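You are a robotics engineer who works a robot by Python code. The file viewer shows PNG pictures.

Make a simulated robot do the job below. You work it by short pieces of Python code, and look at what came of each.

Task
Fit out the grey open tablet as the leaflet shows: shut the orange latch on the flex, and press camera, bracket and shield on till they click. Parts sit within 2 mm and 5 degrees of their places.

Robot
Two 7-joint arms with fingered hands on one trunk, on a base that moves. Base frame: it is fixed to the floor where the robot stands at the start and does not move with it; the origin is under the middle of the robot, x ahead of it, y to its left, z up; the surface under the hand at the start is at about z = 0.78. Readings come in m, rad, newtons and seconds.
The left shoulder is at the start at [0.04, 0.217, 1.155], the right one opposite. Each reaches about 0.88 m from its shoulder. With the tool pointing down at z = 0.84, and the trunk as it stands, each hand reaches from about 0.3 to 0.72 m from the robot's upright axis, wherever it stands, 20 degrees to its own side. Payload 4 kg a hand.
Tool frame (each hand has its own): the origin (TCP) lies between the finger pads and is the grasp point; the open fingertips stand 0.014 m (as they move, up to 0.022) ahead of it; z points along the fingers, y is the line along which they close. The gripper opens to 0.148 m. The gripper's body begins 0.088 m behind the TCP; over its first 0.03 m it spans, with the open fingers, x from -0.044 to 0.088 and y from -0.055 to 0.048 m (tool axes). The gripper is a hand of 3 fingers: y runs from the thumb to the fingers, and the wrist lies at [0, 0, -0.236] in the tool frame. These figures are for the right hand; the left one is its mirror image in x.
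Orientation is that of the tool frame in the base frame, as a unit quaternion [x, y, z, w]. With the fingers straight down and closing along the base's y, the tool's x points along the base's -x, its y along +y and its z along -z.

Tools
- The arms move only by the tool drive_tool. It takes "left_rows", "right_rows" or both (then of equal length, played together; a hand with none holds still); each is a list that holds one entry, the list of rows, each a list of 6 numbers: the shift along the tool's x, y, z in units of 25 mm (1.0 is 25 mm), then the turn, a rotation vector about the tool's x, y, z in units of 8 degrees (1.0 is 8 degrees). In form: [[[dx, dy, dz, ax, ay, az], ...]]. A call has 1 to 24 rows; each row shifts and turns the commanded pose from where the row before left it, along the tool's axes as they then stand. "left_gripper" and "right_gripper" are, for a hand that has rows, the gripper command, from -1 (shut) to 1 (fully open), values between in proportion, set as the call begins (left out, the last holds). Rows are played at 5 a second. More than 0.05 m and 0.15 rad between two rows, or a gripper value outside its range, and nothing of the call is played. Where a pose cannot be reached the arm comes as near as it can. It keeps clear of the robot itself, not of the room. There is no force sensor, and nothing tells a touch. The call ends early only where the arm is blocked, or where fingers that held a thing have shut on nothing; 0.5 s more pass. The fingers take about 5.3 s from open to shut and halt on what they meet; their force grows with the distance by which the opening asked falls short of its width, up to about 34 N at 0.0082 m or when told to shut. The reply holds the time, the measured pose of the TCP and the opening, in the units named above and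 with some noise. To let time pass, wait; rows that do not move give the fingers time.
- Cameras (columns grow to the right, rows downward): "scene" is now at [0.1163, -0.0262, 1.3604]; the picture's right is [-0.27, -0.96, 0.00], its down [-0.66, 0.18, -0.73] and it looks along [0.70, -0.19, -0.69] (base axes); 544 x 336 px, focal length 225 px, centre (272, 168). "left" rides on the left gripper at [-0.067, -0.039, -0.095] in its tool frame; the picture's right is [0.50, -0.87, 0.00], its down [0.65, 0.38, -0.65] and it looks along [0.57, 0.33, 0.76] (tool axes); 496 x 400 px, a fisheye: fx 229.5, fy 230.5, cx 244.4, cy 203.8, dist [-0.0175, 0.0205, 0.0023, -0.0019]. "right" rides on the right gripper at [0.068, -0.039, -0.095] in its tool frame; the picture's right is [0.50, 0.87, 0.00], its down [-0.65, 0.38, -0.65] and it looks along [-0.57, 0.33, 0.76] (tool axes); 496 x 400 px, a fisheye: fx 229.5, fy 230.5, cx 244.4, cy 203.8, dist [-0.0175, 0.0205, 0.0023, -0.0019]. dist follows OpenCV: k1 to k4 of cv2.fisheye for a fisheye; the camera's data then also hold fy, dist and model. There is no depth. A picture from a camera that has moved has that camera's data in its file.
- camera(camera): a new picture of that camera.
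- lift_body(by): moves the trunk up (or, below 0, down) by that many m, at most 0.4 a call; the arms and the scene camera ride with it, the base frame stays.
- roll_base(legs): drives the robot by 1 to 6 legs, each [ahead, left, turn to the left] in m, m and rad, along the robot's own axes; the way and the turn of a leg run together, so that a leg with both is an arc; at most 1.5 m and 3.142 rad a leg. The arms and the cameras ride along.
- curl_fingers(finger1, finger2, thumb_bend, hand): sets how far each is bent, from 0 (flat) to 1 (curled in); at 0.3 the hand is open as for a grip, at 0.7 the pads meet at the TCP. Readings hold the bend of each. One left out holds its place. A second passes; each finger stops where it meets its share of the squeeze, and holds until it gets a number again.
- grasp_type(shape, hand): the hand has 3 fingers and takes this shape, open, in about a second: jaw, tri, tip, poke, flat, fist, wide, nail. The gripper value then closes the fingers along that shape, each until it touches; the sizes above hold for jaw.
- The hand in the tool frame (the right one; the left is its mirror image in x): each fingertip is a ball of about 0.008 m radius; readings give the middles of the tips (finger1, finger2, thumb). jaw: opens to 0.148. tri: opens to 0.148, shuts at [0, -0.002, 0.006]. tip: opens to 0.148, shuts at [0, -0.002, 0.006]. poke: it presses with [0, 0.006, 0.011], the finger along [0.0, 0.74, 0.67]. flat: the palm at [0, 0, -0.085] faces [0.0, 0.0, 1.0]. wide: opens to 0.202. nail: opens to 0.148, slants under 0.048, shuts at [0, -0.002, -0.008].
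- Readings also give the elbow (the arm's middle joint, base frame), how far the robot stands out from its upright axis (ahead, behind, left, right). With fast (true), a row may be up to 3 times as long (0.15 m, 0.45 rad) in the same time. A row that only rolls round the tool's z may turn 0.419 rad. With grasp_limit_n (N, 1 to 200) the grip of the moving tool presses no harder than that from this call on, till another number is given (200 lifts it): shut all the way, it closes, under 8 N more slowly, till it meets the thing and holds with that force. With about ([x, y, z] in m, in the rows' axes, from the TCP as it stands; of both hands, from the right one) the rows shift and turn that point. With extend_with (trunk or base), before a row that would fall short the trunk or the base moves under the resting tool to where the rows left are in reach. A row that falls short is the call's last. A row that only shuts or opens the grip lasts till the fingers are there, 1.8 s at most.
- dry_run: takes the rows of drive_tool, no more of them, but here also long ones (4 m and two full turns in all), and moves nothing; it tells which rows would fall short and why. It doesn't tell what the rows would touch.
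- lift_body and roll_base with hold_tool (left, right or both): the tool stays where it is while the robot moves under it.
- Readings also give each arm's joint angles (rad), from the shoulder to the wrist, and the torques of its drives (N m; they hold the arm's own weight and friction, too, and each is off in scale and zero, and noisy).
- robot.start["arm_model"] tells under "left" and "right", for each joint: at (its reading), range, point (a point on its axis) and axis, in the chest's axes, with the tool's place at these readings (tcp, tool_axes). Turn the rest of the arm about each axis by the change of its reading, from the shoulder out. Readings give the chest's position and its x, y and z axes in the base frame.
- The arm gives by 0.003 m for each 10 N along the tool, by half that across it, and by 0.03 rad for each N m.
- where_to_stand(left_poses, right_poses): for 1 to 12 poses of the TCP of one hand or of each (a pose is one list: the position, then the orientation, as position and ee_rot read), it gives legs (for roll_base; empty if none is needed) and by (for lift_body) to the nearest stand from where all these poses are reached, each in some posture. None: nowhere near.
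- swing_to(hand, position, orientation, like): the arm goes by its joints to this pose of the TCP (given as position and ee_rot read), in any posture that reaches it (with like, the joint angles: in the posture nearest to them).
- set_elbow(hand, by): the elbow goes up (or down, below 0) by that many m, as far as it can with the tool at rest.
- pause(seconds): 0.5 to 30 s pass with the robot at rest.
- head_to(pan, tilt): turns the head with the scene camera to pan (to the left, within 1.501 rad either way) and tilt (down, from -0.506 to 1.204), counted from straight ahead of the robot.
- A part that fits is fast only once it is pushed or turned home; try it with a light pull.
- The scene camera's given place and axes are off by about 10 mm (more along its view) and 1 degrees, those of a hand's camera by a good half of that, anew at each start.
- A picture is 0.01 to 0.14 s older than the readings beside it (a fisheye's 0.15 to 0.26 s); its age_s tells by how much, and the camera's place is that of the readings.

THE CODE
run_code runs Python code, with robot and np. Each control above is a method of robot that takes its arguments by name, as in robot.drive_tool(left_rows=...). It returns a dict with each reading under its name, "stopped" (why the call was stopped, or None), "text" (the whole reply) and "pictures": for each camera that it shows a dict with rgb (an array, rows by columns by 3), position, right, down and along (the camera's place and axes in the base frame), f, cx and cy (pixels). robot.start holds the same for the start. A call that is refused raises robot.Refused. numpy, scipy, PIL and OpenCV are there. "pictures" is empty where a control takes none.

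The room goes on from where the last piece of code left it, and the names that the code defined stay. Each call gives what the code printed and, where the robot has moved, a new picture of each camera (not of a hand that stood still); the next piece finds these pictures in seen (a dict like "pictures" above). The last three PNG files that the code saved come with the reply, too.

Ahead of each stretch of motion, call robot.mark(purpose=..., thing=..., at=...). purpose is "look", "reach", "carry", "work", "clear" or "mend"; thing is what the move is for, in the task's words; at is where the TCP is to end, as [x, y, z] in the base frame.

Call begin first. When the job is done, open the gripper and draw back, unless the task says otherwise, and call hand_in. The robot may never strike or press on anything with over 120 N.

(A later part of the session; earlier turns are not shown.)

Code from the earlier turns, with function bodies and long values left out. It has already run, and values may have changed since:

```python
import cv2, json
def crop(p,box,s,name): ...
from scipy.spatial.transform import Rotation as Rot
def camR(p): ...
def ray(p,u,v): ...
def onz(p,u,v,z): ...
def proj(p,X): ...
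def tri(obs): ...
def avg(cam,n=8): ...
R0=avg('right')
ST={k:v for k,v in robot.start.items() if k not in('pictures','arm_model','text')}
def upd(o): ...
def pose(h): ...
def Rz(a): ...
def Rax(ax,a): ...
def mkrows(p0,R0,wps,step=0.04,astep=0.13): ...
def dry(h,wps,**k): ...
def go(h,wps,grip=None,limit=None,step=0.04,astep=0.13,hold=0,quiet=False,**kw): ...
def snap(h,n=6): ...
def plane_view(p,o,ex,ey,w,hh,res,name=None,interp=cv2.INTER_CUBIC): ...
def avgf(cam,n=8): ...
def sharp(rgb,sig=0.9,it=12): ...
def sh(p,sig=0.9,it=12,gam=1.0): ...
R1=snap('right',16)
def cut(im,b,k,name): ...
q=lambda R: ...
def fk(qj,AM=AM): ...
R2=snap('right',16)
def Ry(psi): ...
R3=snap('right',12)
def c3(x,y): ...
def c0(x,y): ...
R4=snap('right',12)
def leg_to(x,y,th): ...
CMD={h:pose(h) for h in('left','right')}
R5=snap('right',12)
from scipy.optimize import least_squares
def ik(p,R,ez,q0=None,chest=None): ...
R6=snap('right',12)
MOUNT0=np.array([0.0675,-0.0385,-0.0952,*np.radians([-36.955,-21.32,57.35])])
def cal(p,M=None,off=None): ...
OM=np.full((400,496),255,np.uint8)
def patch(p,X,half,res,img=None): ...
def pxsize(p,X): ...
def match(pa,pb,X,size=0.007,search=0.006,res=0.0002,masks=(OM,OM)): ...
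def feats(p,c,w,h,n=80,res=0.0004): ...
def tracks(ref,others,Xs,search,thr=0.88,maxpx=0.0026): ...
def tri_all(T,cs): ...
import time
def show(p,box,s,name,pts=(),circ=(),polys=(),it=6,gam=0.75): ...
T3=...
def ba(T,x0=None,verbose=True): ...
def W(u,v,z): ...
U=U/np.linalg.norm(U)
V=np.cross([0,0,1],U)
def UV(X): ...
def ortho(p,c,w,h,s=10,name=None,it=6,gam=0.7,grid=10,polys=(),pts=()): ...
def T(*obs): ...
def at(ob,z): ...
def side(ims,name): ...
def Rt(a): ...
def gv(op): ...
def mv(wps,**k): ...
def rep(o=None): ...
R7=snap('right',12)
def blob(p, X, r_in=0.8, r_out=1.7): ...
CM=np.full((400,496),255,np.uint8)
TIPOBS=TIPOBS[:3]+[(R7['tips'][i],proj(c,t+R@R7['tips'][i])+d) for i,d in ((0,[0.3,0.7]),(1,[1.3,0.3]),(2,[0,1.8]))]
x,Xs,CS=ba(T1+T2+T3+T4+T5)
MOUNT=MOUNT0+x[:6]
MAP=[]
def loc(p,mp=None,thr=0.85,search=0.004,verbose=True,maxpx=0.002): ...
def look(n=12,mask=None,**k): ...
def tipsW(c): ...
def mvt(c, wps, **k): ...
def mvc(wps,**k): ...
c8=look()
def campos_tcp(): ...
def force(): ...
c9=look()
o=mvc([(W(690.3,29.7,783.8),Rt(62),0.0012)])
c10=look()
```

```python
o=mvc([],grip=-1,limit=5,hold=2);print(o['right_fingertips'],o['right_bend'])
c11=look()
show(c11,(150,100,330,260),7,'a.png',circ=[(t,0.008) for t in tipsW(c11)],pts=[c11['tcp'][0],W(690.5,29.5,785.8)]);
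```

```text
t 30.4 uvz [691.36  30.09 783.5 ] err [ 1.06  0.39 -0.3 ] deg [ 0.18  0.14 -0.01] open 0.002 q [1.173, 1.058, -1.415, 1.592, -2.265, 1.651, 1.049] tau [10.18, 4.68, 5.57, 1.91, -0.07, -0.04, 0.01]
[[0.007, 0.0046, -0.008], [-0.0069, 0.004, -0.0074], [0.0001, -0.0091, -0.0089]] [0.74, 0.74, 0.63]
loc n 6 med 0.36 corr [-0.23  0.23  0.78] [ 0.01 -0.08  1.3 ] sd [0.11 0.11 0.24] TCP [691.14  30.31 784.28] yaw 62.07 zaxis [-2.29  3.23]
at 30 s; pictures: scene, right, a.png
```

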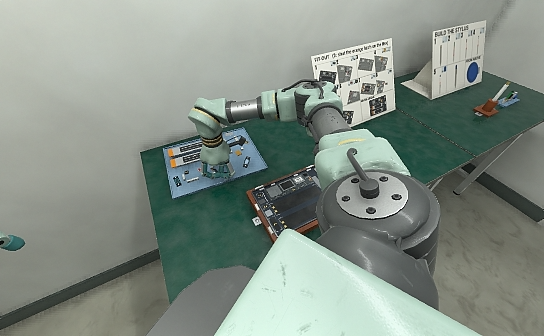

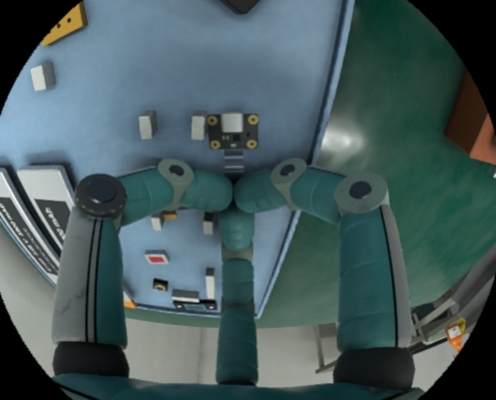

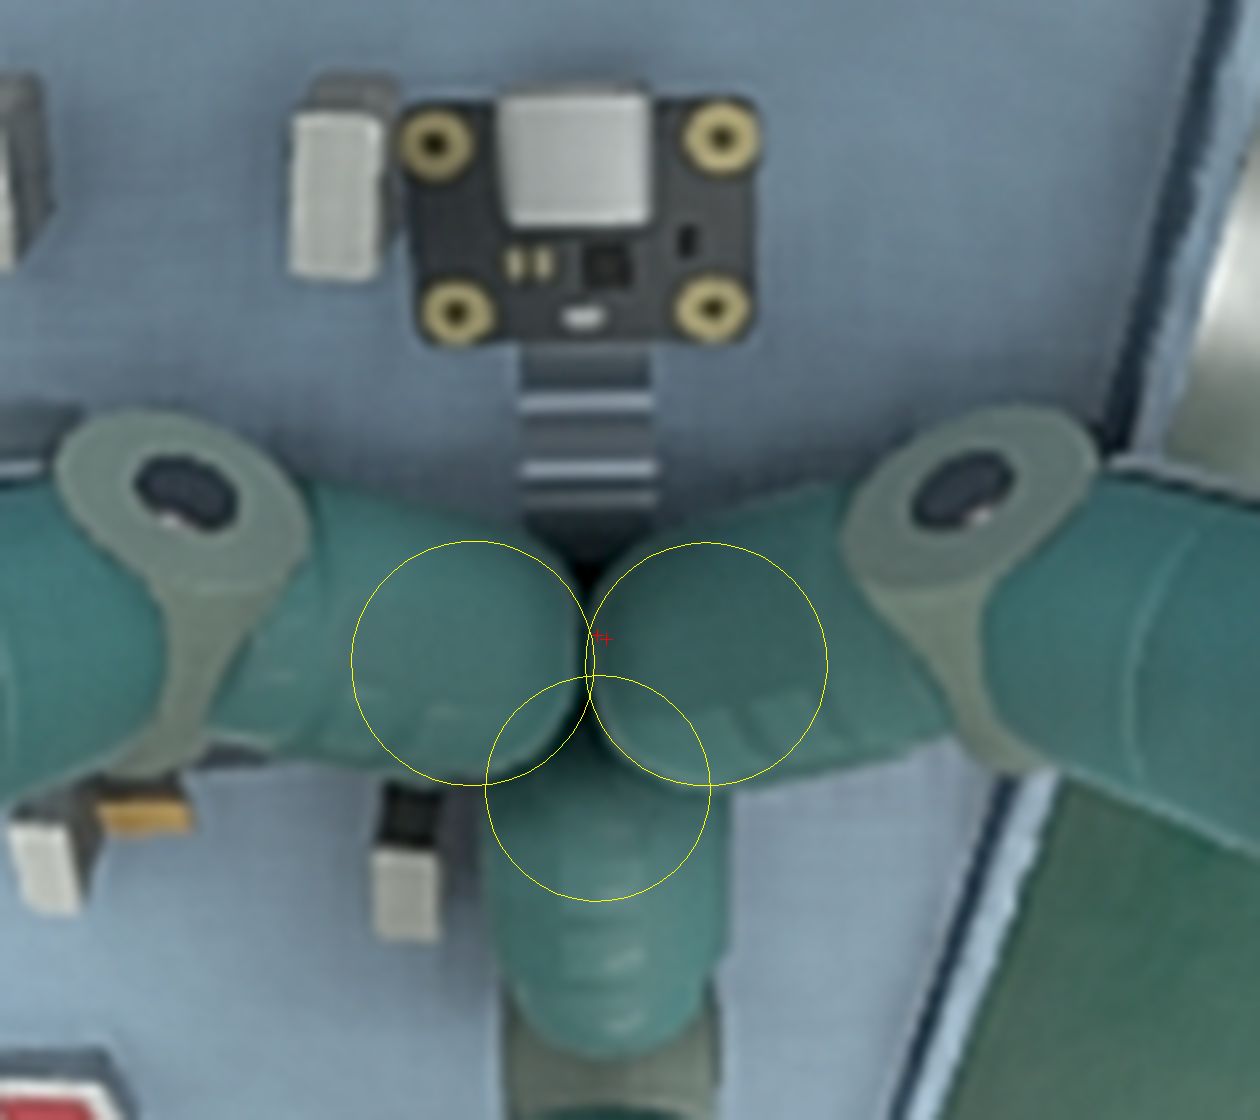

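```python
FLEXREF=CS[4]
MAP=[m for m in MAP if not(675<UV(m[0])[0]<703 and -12<UV(m[0])[1]<45)]
robot.mark(purpose='carry',thing='flex',at=W(481,-235,809).tolist())
o=mvc([(W(690.3,29.7,799),Rt(62),0.006)]);print(o['right_fingertips'],o['right_bend'])
c12=look()
show(c12,(150,100,330,260),7,'a.png',pts=[c12['tcp'][0]]);
```

```text
t 31.5 uvz [690.87  28.37 797.7 ] err [ 0.57 -1.33 -1.3 ] deg [ 0.23 -0.12 -0.06] open 0.0017 q [1.196, 1.072, -1.414, 1.618, -2.269, 1.677, 1.049] tau [13.25, 3.68, 7.13, 1.56, 0.12, 0.16, -0.13]
[[0.0079, 0.0046, -0.0075], [-0.0069, 0.004, -0.0074], [-0.0005, -0.0089, -0.0091]] [0.74, 0.74, 0.63]
loc n 4 med 0.38 corr [-0.89  0.86 -2.43] [-0.69  0.83  2.6 ] sd [0.13 0.14 0.33] TCP [689.98  29.23 795.27] yaw 62.09 zaxis [1.2  3.29]
at 31 s; pictures: scene, right, a.png
```

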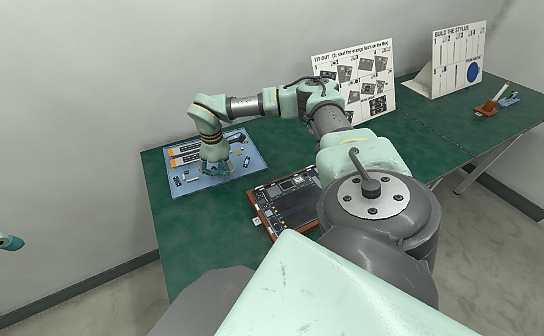

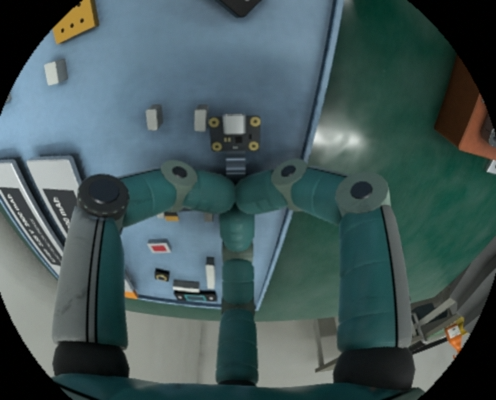

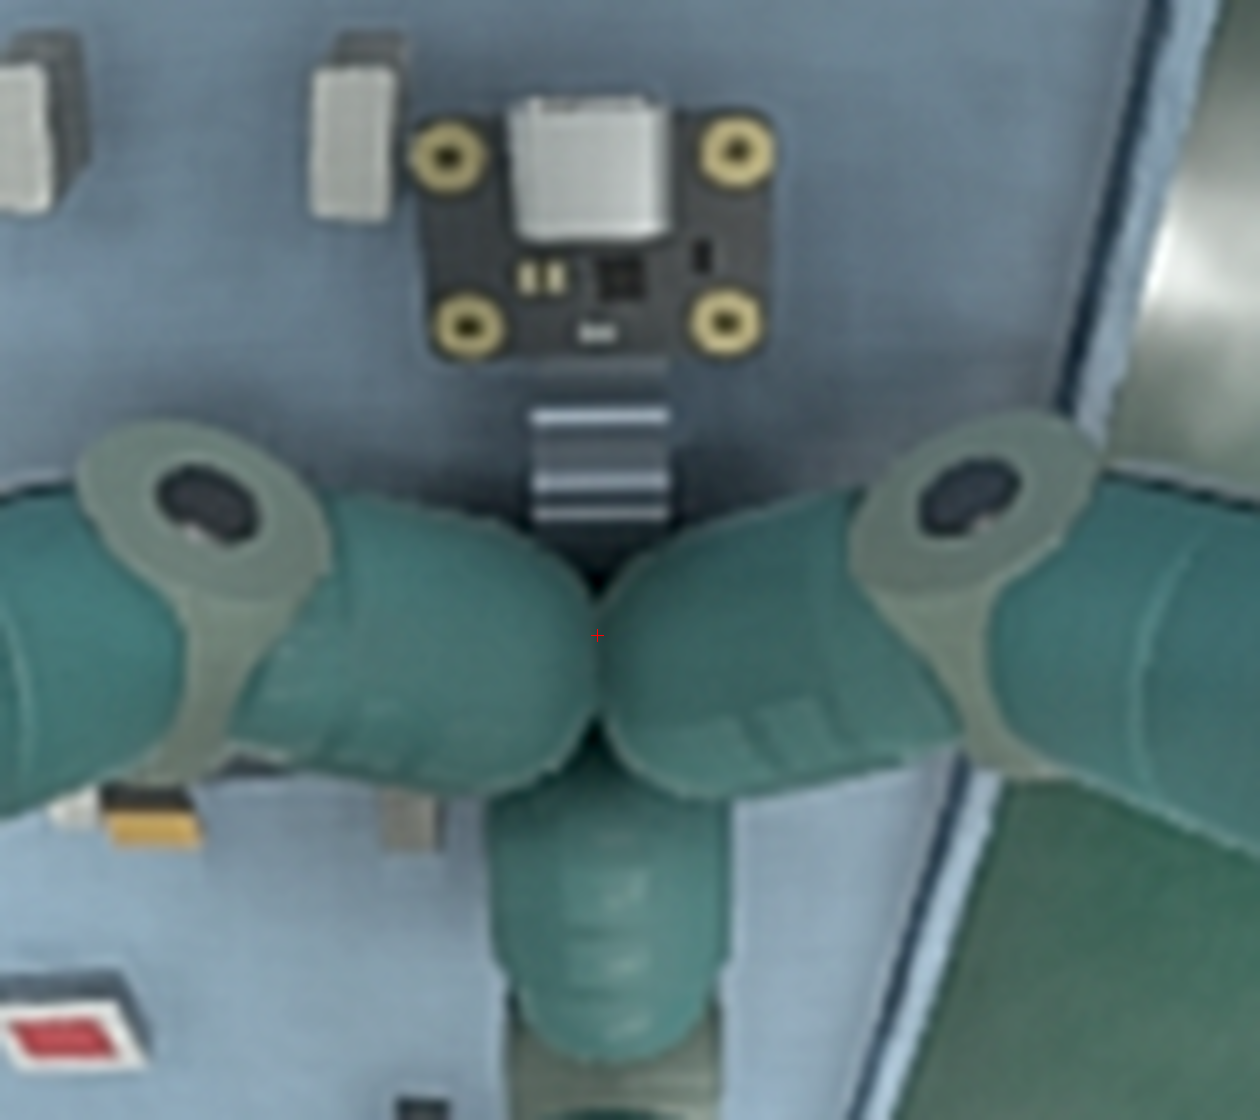

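```python
print(c12['age_s'])
o=upd(robot.pause(seconds=0.5));rep(o)
c13=look();print(c13['age_s'],UV(campos_tcp()))
show(c13,(150,100,330,260),7,'a.png',pts=[c13['tcp'][0]]);
```

```text
0.227
t 32.0 uvz [690.87  28.37 797.8 ] err [ 0.57 -1.33 -1.2 ] deg [ 0.23 -0.12 -0.06] open 0.0017 q [1.197, 1.072, -1.414, 1.618, -2.269, 1.677, 1.047] tau [12.88, 3.9, 7.37, 1.67, 0.05, 0.02, -0.09]
loc n 5 med 0.35 corr [ 0.05  1.19 -0.6 ] [-1.6   0.57  0.45] sd [0.12 0.13 0.3 ] TCP [690.92  29.55 797.2 ] yaw 61.97 zaxis [1.47 2.38]
0.237 [689.76  29.06 795.31]
at 32 s; pictures: scene, a.png
```

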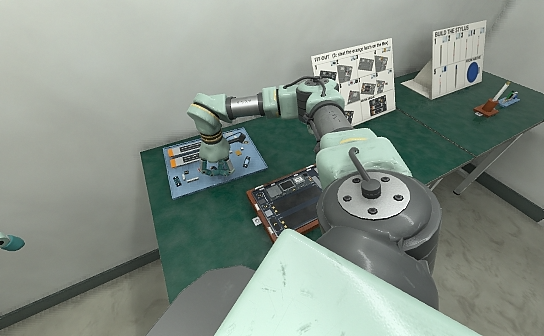

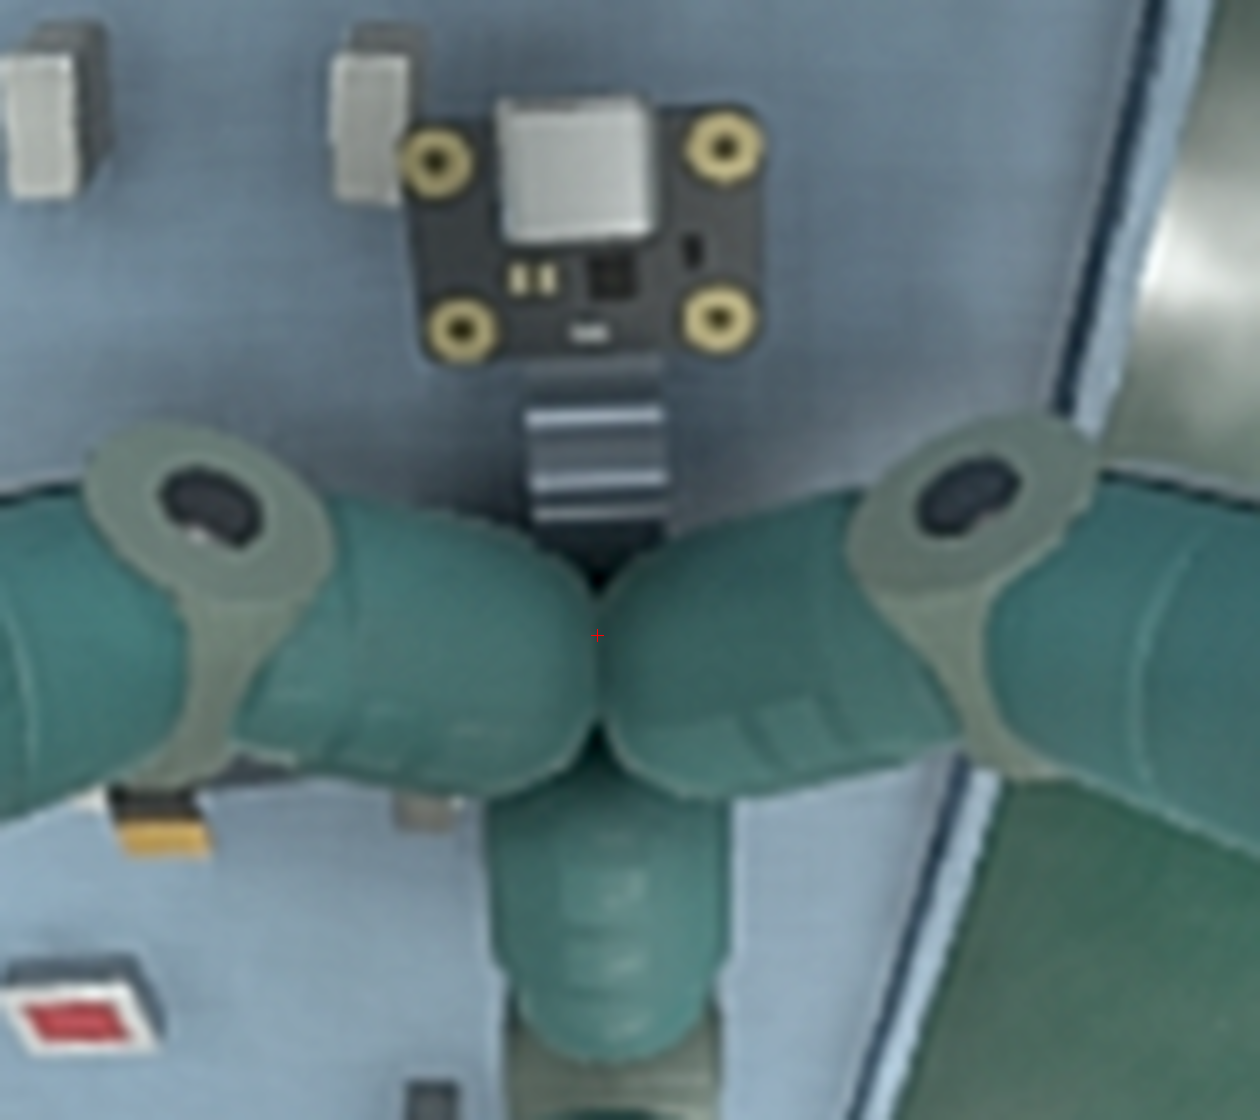

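```python
def smooth(p0,R0,pts,R1,vmax=0.03,wmax=0.12,rad=0.02,rot=(0.0,1.0)):
    P=[np.array(p0)]+[np.array(p) for p in pts];d=[P[0]]
    for i in range(1,len(P)-1):
        a,b,c=P[i-1],P[i],P[i+1];ra=min(rad,np.linalg.norm(a-b)*.5);rc=min(rad,np.linalg.norm(c-b)*.5)
        s0=b+(a-b)/np.linalg.norm(a-b)*ra;s1=b+(c-b)/np.linalg.norm(c-b)*rc
        d+=[(1-t)**2*s0+2*t*(1-t)*b+t*t*s1 for t in np.linspace(0,1,9)]
    d=np.array(d+[P[-1]]);s_=np.r_[0,np.cumsum(np.linalg.norm(np.diff(d,axis=0),axis=1))];L=s_[-1]
    rv=Rot.from_matrix(R0.T@R1).as_rotvec()
    n=int(np.ceil(1.5*max(L/vmax,np.linalg.norm(rv)/wmax/(rot[1]-rot[0]),2)))
    out=[]
    for k in range(1,n+1):
        t=k/n;e=3*t*t-2*t**3;er=np.clip((e-rot[0])/(rot[1]-rot[0]),0,1)
        out.append((np.array([np.interp(e*L,s_,d[:,j]) for j in range(3)]),R0@Rot.from_rotvec(rv*er).as_matrix()))
    return out
def fly(pts,R1,c=None,hold=2,grip=None,limit=None,**k):
    if c is not None: CMD['right']=(c['tcp'][0].copy(),c['tcp'][1].copy())
    wps=smooth(*CMD['right'],[W(*p) for p in pts],R1,**k)
    return mvc(wps,hold=hold,grip=grip,limit=limit,step=0.049,astep=0.149)
print(UV(CMD['right'][0]))
o=fly([(690,29,835),(482,-235,835),(482,-235,822)],Rt(58),c=c13,vmax=0.028,rot=(0.1,0.9))
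c14=look()
show(c14,(130,80,350,270),6,'a.png',pts=[c14['tcp'][0]]);
```

```text
[690.3  29.7 799. ]
t 36.8 uvz [ 480.38 -235.72  819.7 ] err [-1.62 -0.72 -2.3 ] deg [ 0.12  0.22 -0.06] open 0.0017 q [1.086, 1.981, -1.672, 2.199, -2.075, 1.19, 1.009] tau [-0.87, 6.53, 5.79, 1.68, -0.06, -0.05, -0.05]
loc n 13 med 0.24 corr [ 0.65 -0.02  0.13] [-0.3   0.12 -2.16] sd [0.14 0.15 0.2 ] TCP [ 481.03 -235.74  819.83] yaw 57.82 zaxis [-4.02  1.89]
at 37 s; pictures: scene, right, a.png
```

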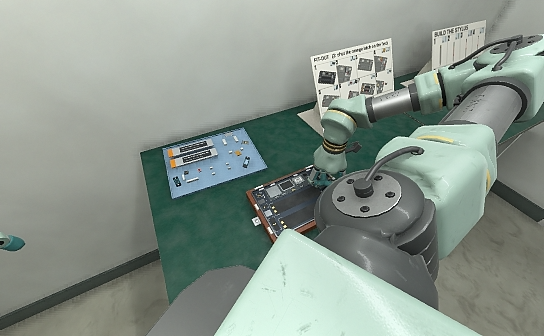

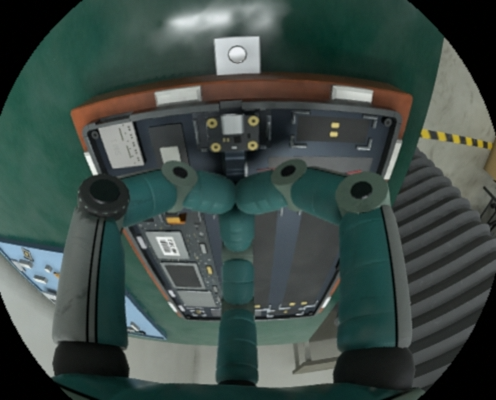

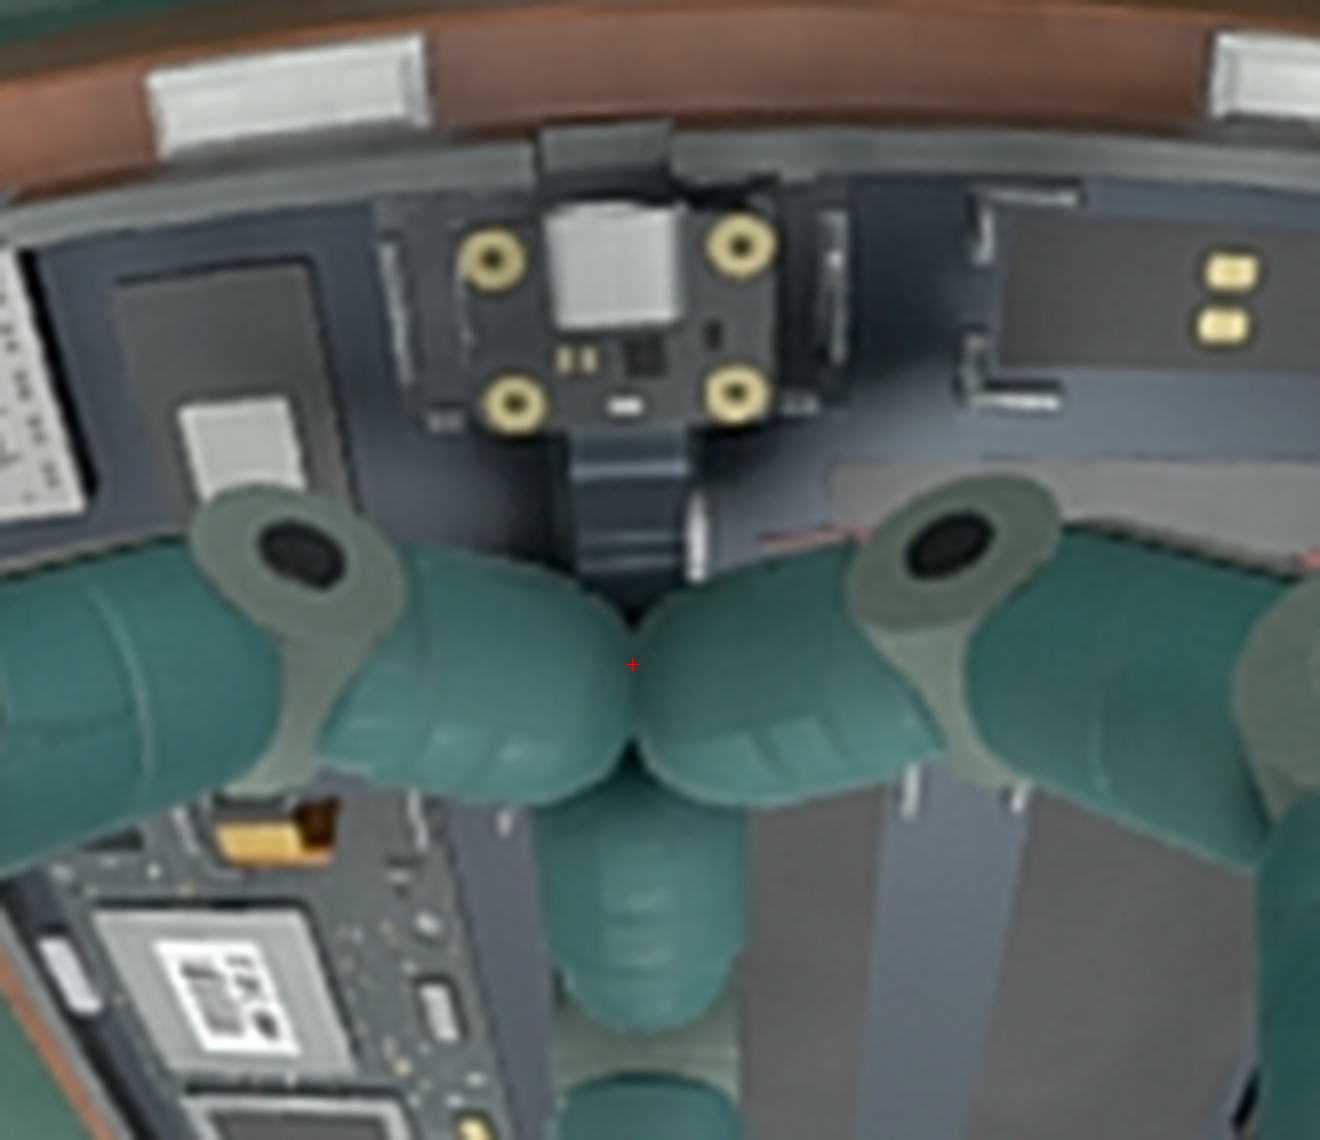

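```python
from scipy.sparse import lil_matrix
def raw(c):
    q_=dict(c)
    if 'read' in c: q_['tcp']=c['read']
    return q_
VIEWS=[R0,R3,R4,R5,R6,R1,R2,R7,raw(c10),raw(c13),raw(c14)]; GRP=[0,0,0,1,1,0,0,1,1,1,1]; LAG=[1,3,3,1,3,3,3,1,1,1,1]
FM=CM.copy();cv2.fillPoly(FM,[np.array([(203,110),(265,110),(265,180),(203,180)],np.int32)],0);cv2.fillPoly(FM,[np.array([(160,205),(190,205),(190,228),(160,228)],np.int32)],0)
VIEWS[9]['mask']=FM;VIEWS[10]['mask']=FM
def tracks2(cs,ref,others,Xs,have,search=0.004,thr=0.9,maxpx=0.0022,size=0.006):
    T=[]
    for X in Xs:
        if any(np.linalg.norm((X-t[0])[:2])<0.005 for t in have): continue
        if patch(cs[ref],X,int(size/0.0004),0.0004,cs[ref].get('mask',OM)).min()==0: continue
        uv0=proj(cs[ref],X)
        for it in range(2):
            ob=[(ref,uv0)]
            for i in others:
                if i==ref or pxsize(cs[i],X)>maxpx: continue
                m=match(cs[ref],cs[i],X,size=size,search=search,masks=(cs[ref].get('mask',OM),cs[i].get('mask',OM)))
                if m and m[1]>thr: ob.append((i,m[0]))
            if len(ob)<2: break
            Y,r=tri([(cs[i],*uv) for i,uv in ob])
            if abs(Y[2]-X[2])>0.01: ob=[];break
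            X=onz(cs[ref],*uv0,Y[2])
        if len(ob)>1: T.append([X,ob])
    return T
def ba2(T,cs0=None):
    n=len(VIEWS);ng=max(GRP)+1
    ti=np.array([k for k,t in enumerate(T) for _ in t[1]]);vi=np.array([i for t in T for i,_ in t[1]]);uv=np.array([u for t in T for _,u in t[1]]);X0=np.array([t[0] for t in T])
    def cams(x): 
        g=x[6:6+6*ng].reshape(-1,6);e=x[6+6*ng:].reshape(-1,6);out=[]
        for i,p in enumerate(VIEWS):
            q_=dict(p);q_['tcp']=(p['tcp'][0]+e[i,:3],Rot.from_rotvec(e[i,3:]).as_matrix()@p['tcp'][1])
            out.append(cal(q_,MOUNT0+x[:6],g[GRP[i]]*(GRP[i]!=1)))
        return out
    def tr(cs):
        d=np.zeros((len(ti),3));o_=d.copy()
        for i,c in enumerate(cs): m=vi==i;d[m]=ray(c,uv[m,0],uv[m,1]);o_[m]=c['position']
        Mx=(np.eye(3)-d[:,:,None]*d[:,None,:])/np.sum((X0[ti]-o_)**2,1)[:,None,None]
        A=np.zeros((len(T),3,3));b=np.zeros((len(T),3));np.add.at(A,ti,Mx);np.add.at(b,ti,(Mx@o_[:,:,None])[...,0])
        Y=np.linalg.solve(A,b[...,None])[...,0];res=np.zeros_like(uv)
        for i,c in enumerate(cs): m=vi==i;res[m]=proj(c,Y[ti[m]])-uv[m]
        return Y,res
    def f(x,s):
        r=tr(cams(x))[1].ravel()/s; r=np.sign(r)*np.sqrt(2*np.log1p(r**2/2))
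        c=cal(dict(R6,tcp=(np.zeros(3),np.eye(3))),MOUNT0+x[:6])
        tp=np.concatenate([proj(c,X)-u for X,u in TIPOBS])/1.2
        return np.r_[r,tp,x[:3]/0.006,x[3:6]/0.01,(x[6:6+6*ng].reshape(-1,6)/[.001,.001,.0005,.001,.001,.002]).ravel(),(x[6+6*ng:].reshape(-1,6)/[.0006,.0006,.0006,.0013,.0013,.0015]/np.array(LAG)[:,None]).ravel()]
    x0=np.r_[MOUNT-MOUNT0,np.zeros(6*ng+6*n)]
    r=least_squares(f,x0,x_scale=0.001,max_nfev=20,args=(0.6,));r=least_squares(f,r.x,x_scale=0.001,max_nfev=40,args=(0.15,))
    cs=cams(r.x);Xs,res=tr(cs)
    print(r.x[:6]*1e3,'\nsd',np.sqrt(np.diag(np.linalg.inv(r.jac.T@r.jac)))[:6]*1e3,'\n',np.round(r.x[6:].reshape(-1,6)*1e3,2),'\nmed',np.median(np.linalg.norm(res,axis=1)),'n per view',np.bincount(vi))
    mp=[(X,cs[t[1][0][0]]) for k,(t,X) in enumerate(zip(T,Xs)) if t[1][0][0] not in(5,6) and np.linalg.norm(res[ti==k],axis=1).max()<0.35]
    return r.x,Xs,cs,mp
cs=CS+[c10,dict(c13,mask=FM),dict(c14,mask=FM)]
t0=time.time()
TT=[]
for ref in (10,2,1):
    TT+=tracks2(cs,ref,[0,1,2,7,10],feats(cs[ref],W(487,-160,807),0.32,0.2,170),TT)
TM=[]
for ref in (8,7,4,3):
    Xs_=feats(cs[ref],W(780,30,787),0.36,0.28,150)
    onflex=lambda X:(672<UV(X)[0]<736 and -16<UV(X)[1]<58)
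    TM+=tracks2(cs,ref,[0,3,4,7,8,9],[X for X in Xs_ if not onflex(X)],TM,search=0.006,thr=0.88)
    TM+=tracks2(cs,ref,[0,3,4,7,8],[X for X in Xs_ if onflex(X)],TM,search=0.006,thr=0.88)
T4=[[W(*X),[(i,np.array(blob(cs[i],X)[1:])) for i in (3,4,7,8)]] for X in [(698.5,4.3,786),(699.5,-6.8,786),(683,3.5,786),(683,-7.6,786)]]
print(len(TT),len(TM),time.time()-t0)
x,Xs,CS,MAP=ba2(TT+TM+T3+T4);MOUNT=MOUNT0+x[:6];print(UV(Xs[-4:]),len(MAP))
```

```text
81 43 12.257790803909302
[-4.4079  6.5947  4.1943 -9.8965  3.7173  2.5439] 
sd [0.4269 0.3845 0.5172 2.2722 2.2581 2.2712] 
 [[-0.46  0.18 -0.13  0.39 -0.02  1.02]
 [ 0.    0.    0.   -0.    0.   -0.  ]
 [-0.11  0.11  0.2   0.29  0.01 -0.78]
 [-0.6   0.1  -2.01  1.91  1.9   1.29]
 [-0.   -1.28  0.36 -2.41 -2.33 12.68]
 [-0.01 -0.11 -0.19  0.24  0.01 -0.67]
 [-0.13 -0.8  -1.09 -0.57 -1.45  0.8 ]
 [-0.37  0.62 -0.34  0.16 -1.78 -1.59]
 [ 0.47  0.15 -1.44 -0.42  1.97  0.79]
 [ 0.38  0.19  1.36 -0.39  0.23  0.96]
 [-0.4  -0.62  0.12  0.97 -0.48  0.07]
 [ 0.04  0.63 -1.16 -0.57  0.34 -0.48]
 [ 0.17 -0.06  0.16 -0.6  -0.08 -0.7 ]] 
med 0.08476933117027954 n per view [73 48 65 23 38 37 35 26 26 16 31]
[[698.55   3.64 785.82]
 [699.53  -7.46 785.99]
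 [682.94   2.84 785.9 ]
 [683.    -8.28 785.77]] 113
at 37 s; pictures: none, as the robot has not moved
```

```python
c14=CS[10]
pk=[ortho(c,(481,-264,810),36,50,14,gam=0.6,grid=5) for c in (CS[1],CS[2],CS[10])];side(pk,'a.png')
cn=[ortho(c,(519,-212,809.5),36,44,14,gam=0.6,grid=5) for c in (CS[1],CS[2],CS[10])];side(cn,'b.png')
fx=ortho(CS[4],(705,20,785.7),70,56,18,'c.png',grid=5)
print([UV(c['position']) for c in (CS[1],CS[2],CS[10])],UV(c14['tcp'][0]))
```

```text
[array([ 552.93, -384.4 ,  955.11]), array([ 485.72, -237.02,  940.35]), array([ 474.41, -306.3 ,  910.78])] [ 480.56 -235.75  819.86]
at 37 s; pictures: a.png, b.png, c.png
```

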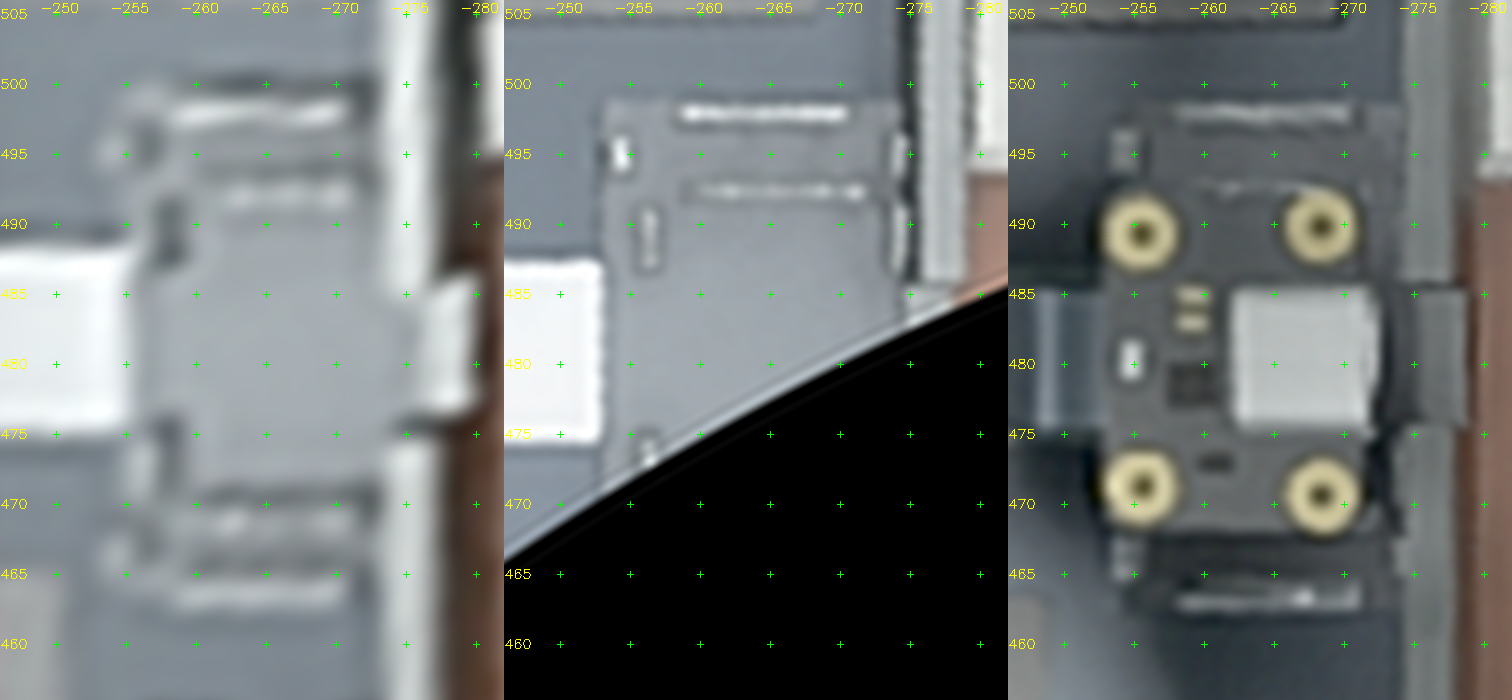

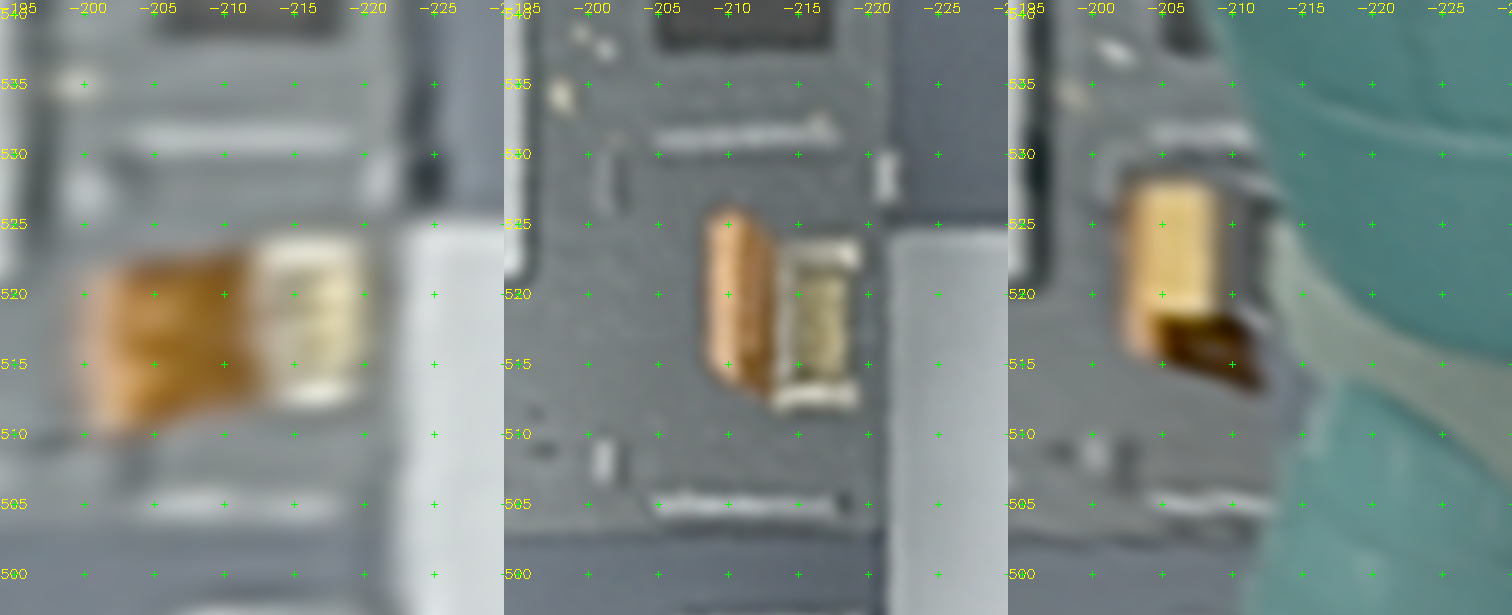

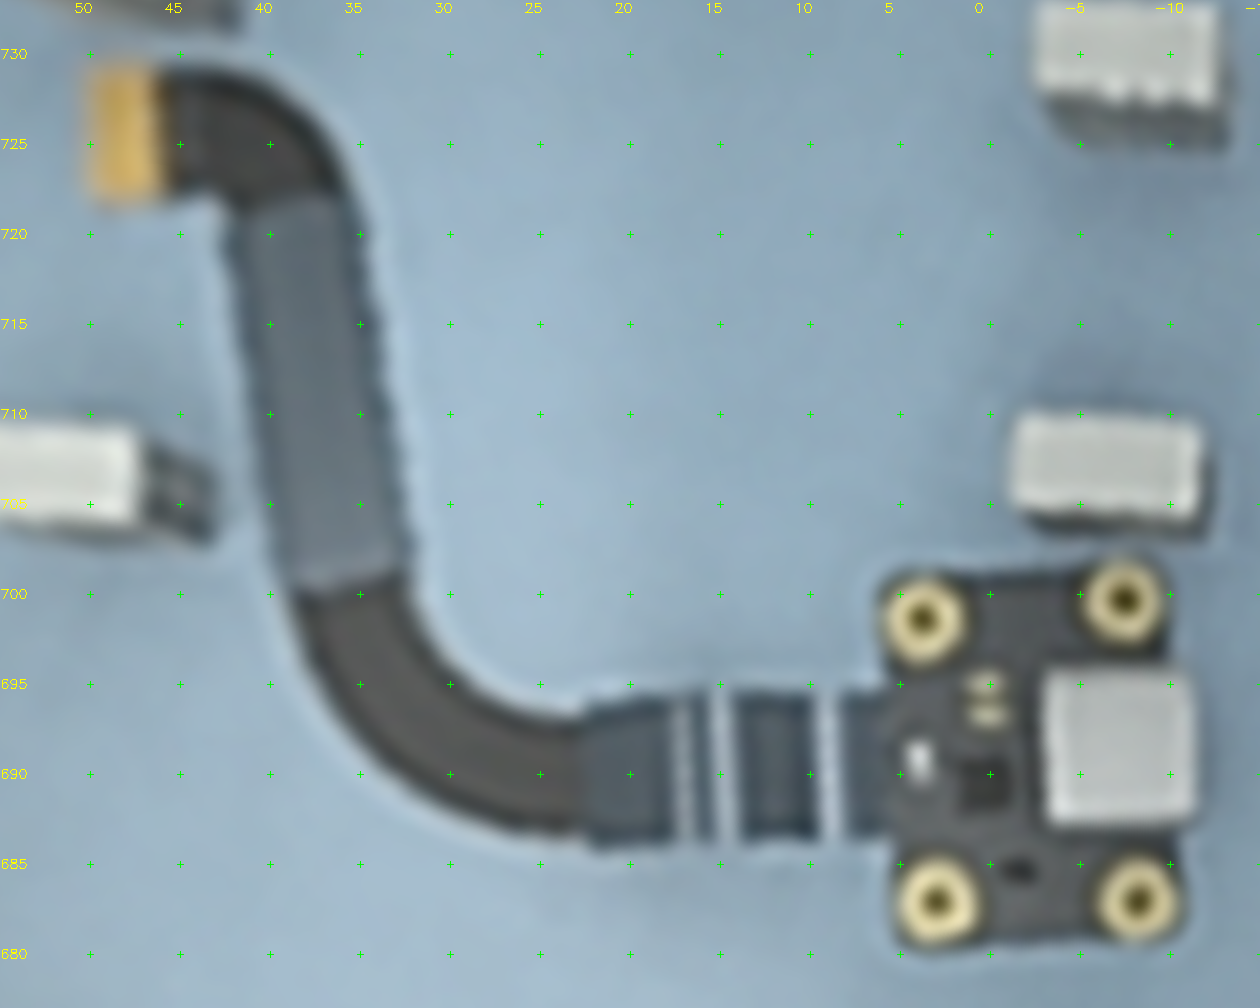

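```python
Hs=UV(Xs[-4:]);Hs[:,2]=785.87
c0_=Hs.mean(0)
def loc2(P_): 
    return (np.array(P_)-c0_)@Rz(2.9)
FH=loc2(Hs);FT=loc2([725.55,48.2,785.7]);FB=loc2([690.5,28.8,785.7]);print(FH,FT,FB)
BASIS=np.stack([U,V,[0,0,1]],1)
def goldc(p,X,w=7,h=11):
    im,px=ortho(p,X,w,h,20,it=0,gam=1,grid=0);im=im.astype(float)
    g=im[...,1]-0.6*im[...,2];m=(g>0.6*g.max());yy,xx=np.nonzero(m);return px(xx.mean(),yy.mean())
def fitflex(c,x0,tail=None,bendz=None,level=None):
    def P_(x,L): return (Rot.from_rotvec(x[3:],degrees=True).as_matrix()@np.atleast_2d(L).T).T+x[:3]
    x=np.array(x0,float)
    ob=np.array([blob(c,X)[1:] for X in P_(x,FH)])
    def f(x):
        r=list(((proj(c,P_(x,FH)@BASIS.T*1e-3)-ob)/0.1).ravel())
        if tail is not None: r+=list((proj(c,P_(x,FT)[0]@BASIS.T*1e-3)-tail[1:])/0.3)
        if bendz is not None: r+=[(P_(x,FB)[0,2]-bendz)/0.5]
        r+=list(x[3:5]/(level or 3))
        return r
    r=least_squares(f,x);print('flex',np.round(r.x,2),'res',np.round(r.fun,1),'tail',np.round(P_(r.x,FT)[0],2),'bend',np.round(P_(r.x,FB)[0],2));return r.x
tl=cn[2][1](1178-1008,250)
xf=fitflex(c14,[479.6,-267,821.8,0,0,0],tail=tl,bendz=821.5)
```

```text
[[ 7.8366  5.5657  0.    ]
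 [ 8.2538 -5.5697  0.    ]
 [-7.7939  5.5564  0.    ]
 [-8.2965 -5.5524  0.    ]] [37.0565 48.7026 -0.17  ] [ 1.0698 31.1007 -0.17  ]
flex [ 479.41 -268.05  823.84   -1.06   -0.43   -0.12] res [-0.6 -1.2  0.3  0.3  0.7 -1.9 -0.5  2.3  0.3  0.6  3.2 -0.4 -0.1] tail [ 516.57 -219.43  823.05] bend [ 480.55 -236.96  823.1 ]
at 37 s; pictures: none, as the robot has not moved
```

```python
def yaw(c): 
    Rc=c['tcp'][1];return np.degrees(np.arctan2(-Rc[:,0]@V,-Rc[:,0]@U))
def shift(d,dyaw=0,c=None,about=None,step=0.004,hold=2,pre=None,**k):
    # move by d (u,v,z mm), turning about the point `about`
    if c is not None: CMD['right']=(c['tcp'][0].copy(),c['tcp'][1].copy())
    p,R=CMD['right'];Q=Rz(dyaw) if np.isscalar(dyaw) else Rot.from_rotvec(BASIS@np.array(dyaw),degrees=True).as_matrix()
    a=p if about is None else W(*about)
    p1=a+Q@(p-a)+W(*d);wps=[(p1,Q@R,step)]
    if pre is not None: wps=[(p1+[0,0,pre*1e-3],Q@R,0.005)]+wps
    return mvc(wps,hold=hold,**k)
o=shift((1.15,2.65,-9),-0.25,c=c14,about=(479.4,-268,823.6),pre=6)
c15=look(mask=FM)
z=UV(c15['tcp'][0])[2]
a=ortho(c15,(481,-264,810),36,50,14,gam=0.6,grid=5);b=ortho(c15,(519,-212,809.5),36,50,14,gam=0.6,grid=5);side([a,b],'a.png')
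xf=fitflex(c15,[480.55,-265.3,z+3.7,0,0,0],bendz=z+3.2,level=1)
```

```text
t 37.9 uvz [ 482.08 -231.74  811.6 ] err [0.22 1.37 0.74] deg [-0.22 -0.44 -0.07] open 0.0017 q [1.086, 1.96, -1.698, 2.197, -2.103, 1.166, 1.054] tau [-0.84, 6.67, 5.66, 1.16, -0.03, -0.03, -0.01]
loc n 20 med 0.16 corr [-0.51 -1.24 -0.06] [ 0.13  0.48 -2.38] sd [0.06 0.06 0.09] TCP [ 481.57 -232.97  811.54] yaw 57.45 zaxis [ 3.42 -2.07]
flex [ 480.17 -265.08  815.24    0.24   -0.01   -0.19] res [ 0.1  0.2 -0.1 -0.3  0.1 -0.9 -0.1  0.9  0.9  0.2 -0. ] tail [ 517.39 -216.5   815.28] bend [ 481.35 -233.98  815.2 ]
at 38 s; pictures: scene, right, a.png
```

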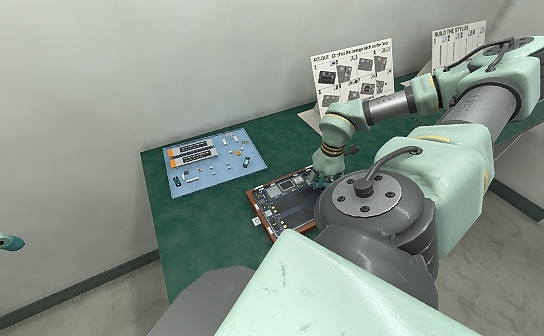

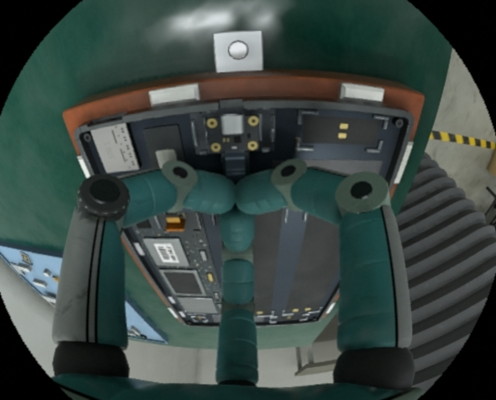

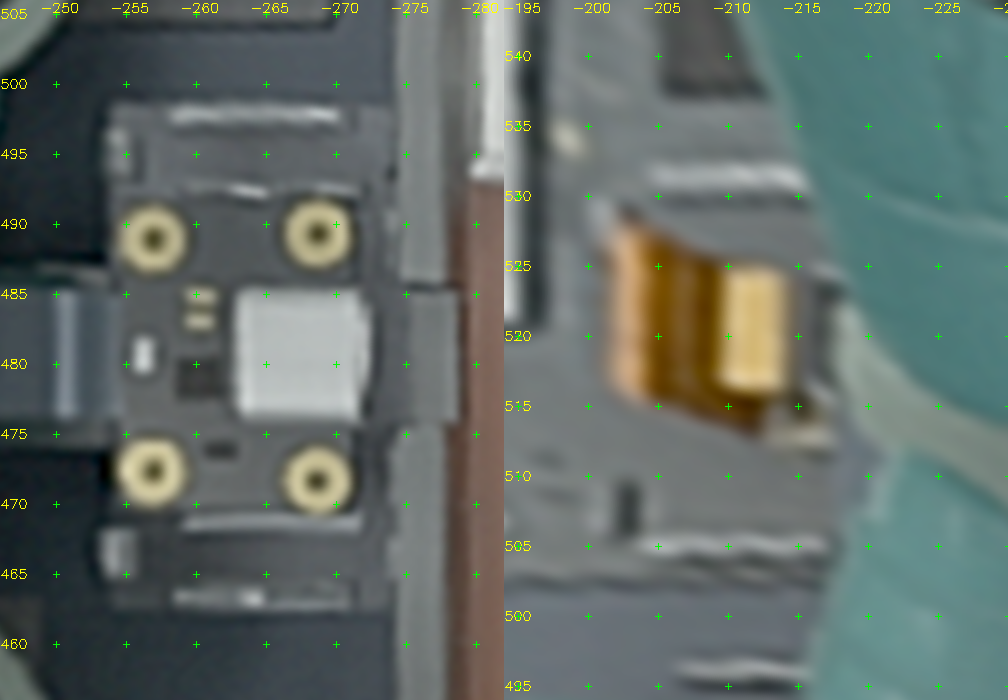

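```python
o=shift((0.35,-0.15,-4.8),-0.05,c=c15,step=0.0017)
c16=look(mask=FM);print(c16['tips'])
z=UV(c16['tcp'][0])[2]
a=ortho(c16,(481,-264,810),36,50,14,gam=0.6,grid=5);b=ortho(c16,(519,-212,809.5),36,50,14,gam=0.6,grid=5);side([a,b],'a.png')
xf=fitflex(c16,[480.55,-265.3,z+3.7,0,0,0],bendz=z+3.2,level=1)
```

```text
t 39.0 uvz [ 482.45 -233.7   807.6 ] err [ 0.53 -0.58  0.86] deg [-0.01 -0.03  0.19] open 0.0018 q [1.086, 1.955, -1.71, 2.192, -2.107, 1.154, 1.063] tau [-1.34, 6.09, 5.58, 1.22, 0.15, -0.03, -0.08]
loc n 21 med 0.19 corr [-0.91  0.28 -0.52] [-0.57  0.82 -2.91] sd [0.06 0.06 0.09] TCP [ 481.54 -233.42  807.08] yaw 57.42 zaxis [ 3.07 -2.77]
[[ 0.0079  0.0046 -0.0075]
 [-0.0069  0.004  -0.0074]
 [-0.0005 -0.0089 -0.0091]]
flex [ 480.29 -265.78  811.32   -1.17   -0.31   -0.15] res [ 0.4  0.7  0.  -0.9 -0.1 -0.3 -0.3  0.5  0.5 -1.2 -0.3] tail [ 517.49 -217.19  810.36] bend [ 481.45 -234.69  810.52]
at 39 s; pictures: scene, right, a.png
```

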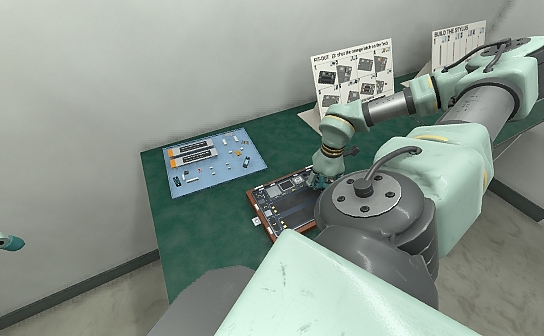

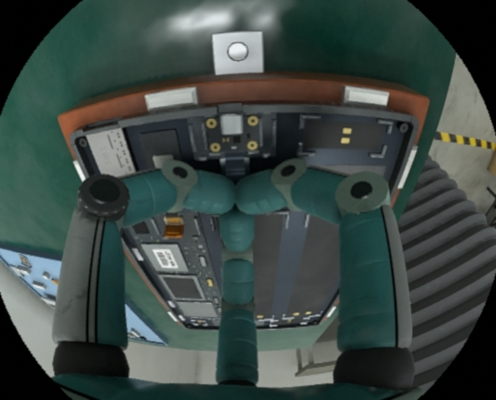

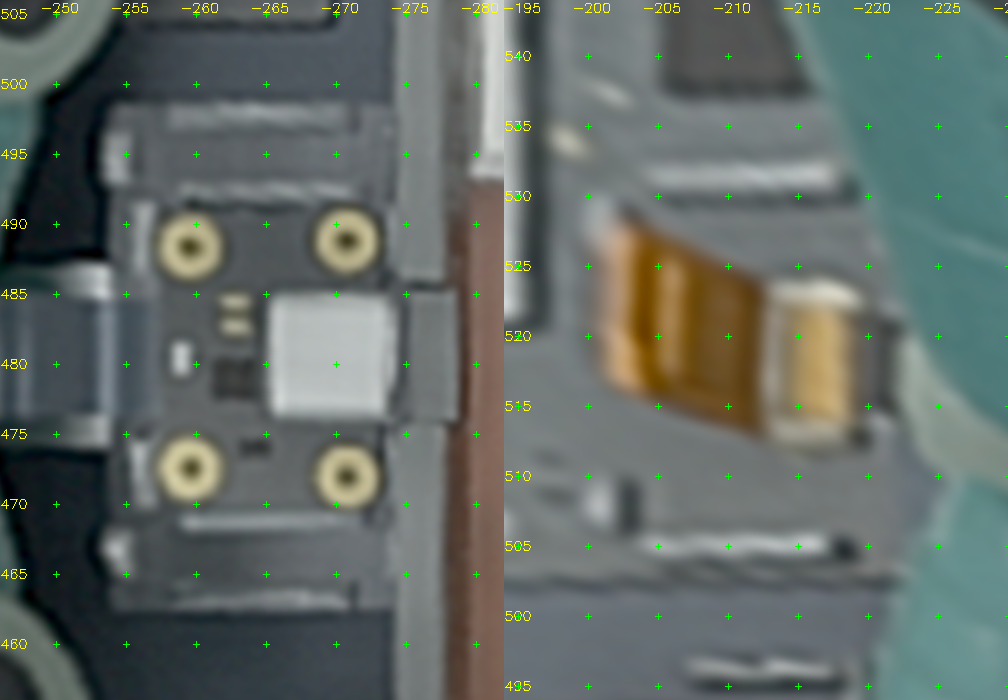

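```python
o=shift((0.25,0.4,-2.0),0,c=c16,step=0.001)
c17=look(mask=FM);print(c17['tips'])
z=UV(c17['tcp'][0])[2]
a=ortho(c17,(481,-264,810),36,50,14,gam=0.6,grid=5);b=ortho(c17,(519,-212,809.5),36,50,14,gam=0.6,grid=5);side([a,b],'a.png')
xf=fitflex(c17,[480.55,-265.3,z+3.7,0,0,0],level=1)
```

```text
t 40.1 uvz [ 482.61 -233.47  807.4 ] err [ 0.82 -0.44  2.32] deg [ 0.19 -0.08  0.02] open 0.0025 q [1.084, 1.951, -1.71, 2.19, -2.108, 1.154, 1.065] tau [-0.91, 5.04, 5.07, 1.78, 0.14, -0.4, -0.06]
loc n 21 med 0.18 corr [-1.02  0.13 -0.54] [-3.27  1.07 -1.4 ] sd [0.06 0.06 0.09] TCP [ 481.59 -233.34  806.86] yaw 57.35 zaxis [ 3.37 -2.7 ]
[[ 0.0067  0.0043 -0.0085]
 [-0.006   0.0036 -0.0087]
 [-0.0005 -0.0089 -0.0091]]
flex [ 480.37 -265.62  811.     -0.7    -0.22   -0.02] res [ 0.5  0.5 -0.2 -0.6 -0.3 -0.  -0.   0.1 -0.7 -0.2] tail [ 517.44 -216.94  810.38] bend [ 481.45 -234.53  810.46]
at 40 s; pictures: scene, a.png
```

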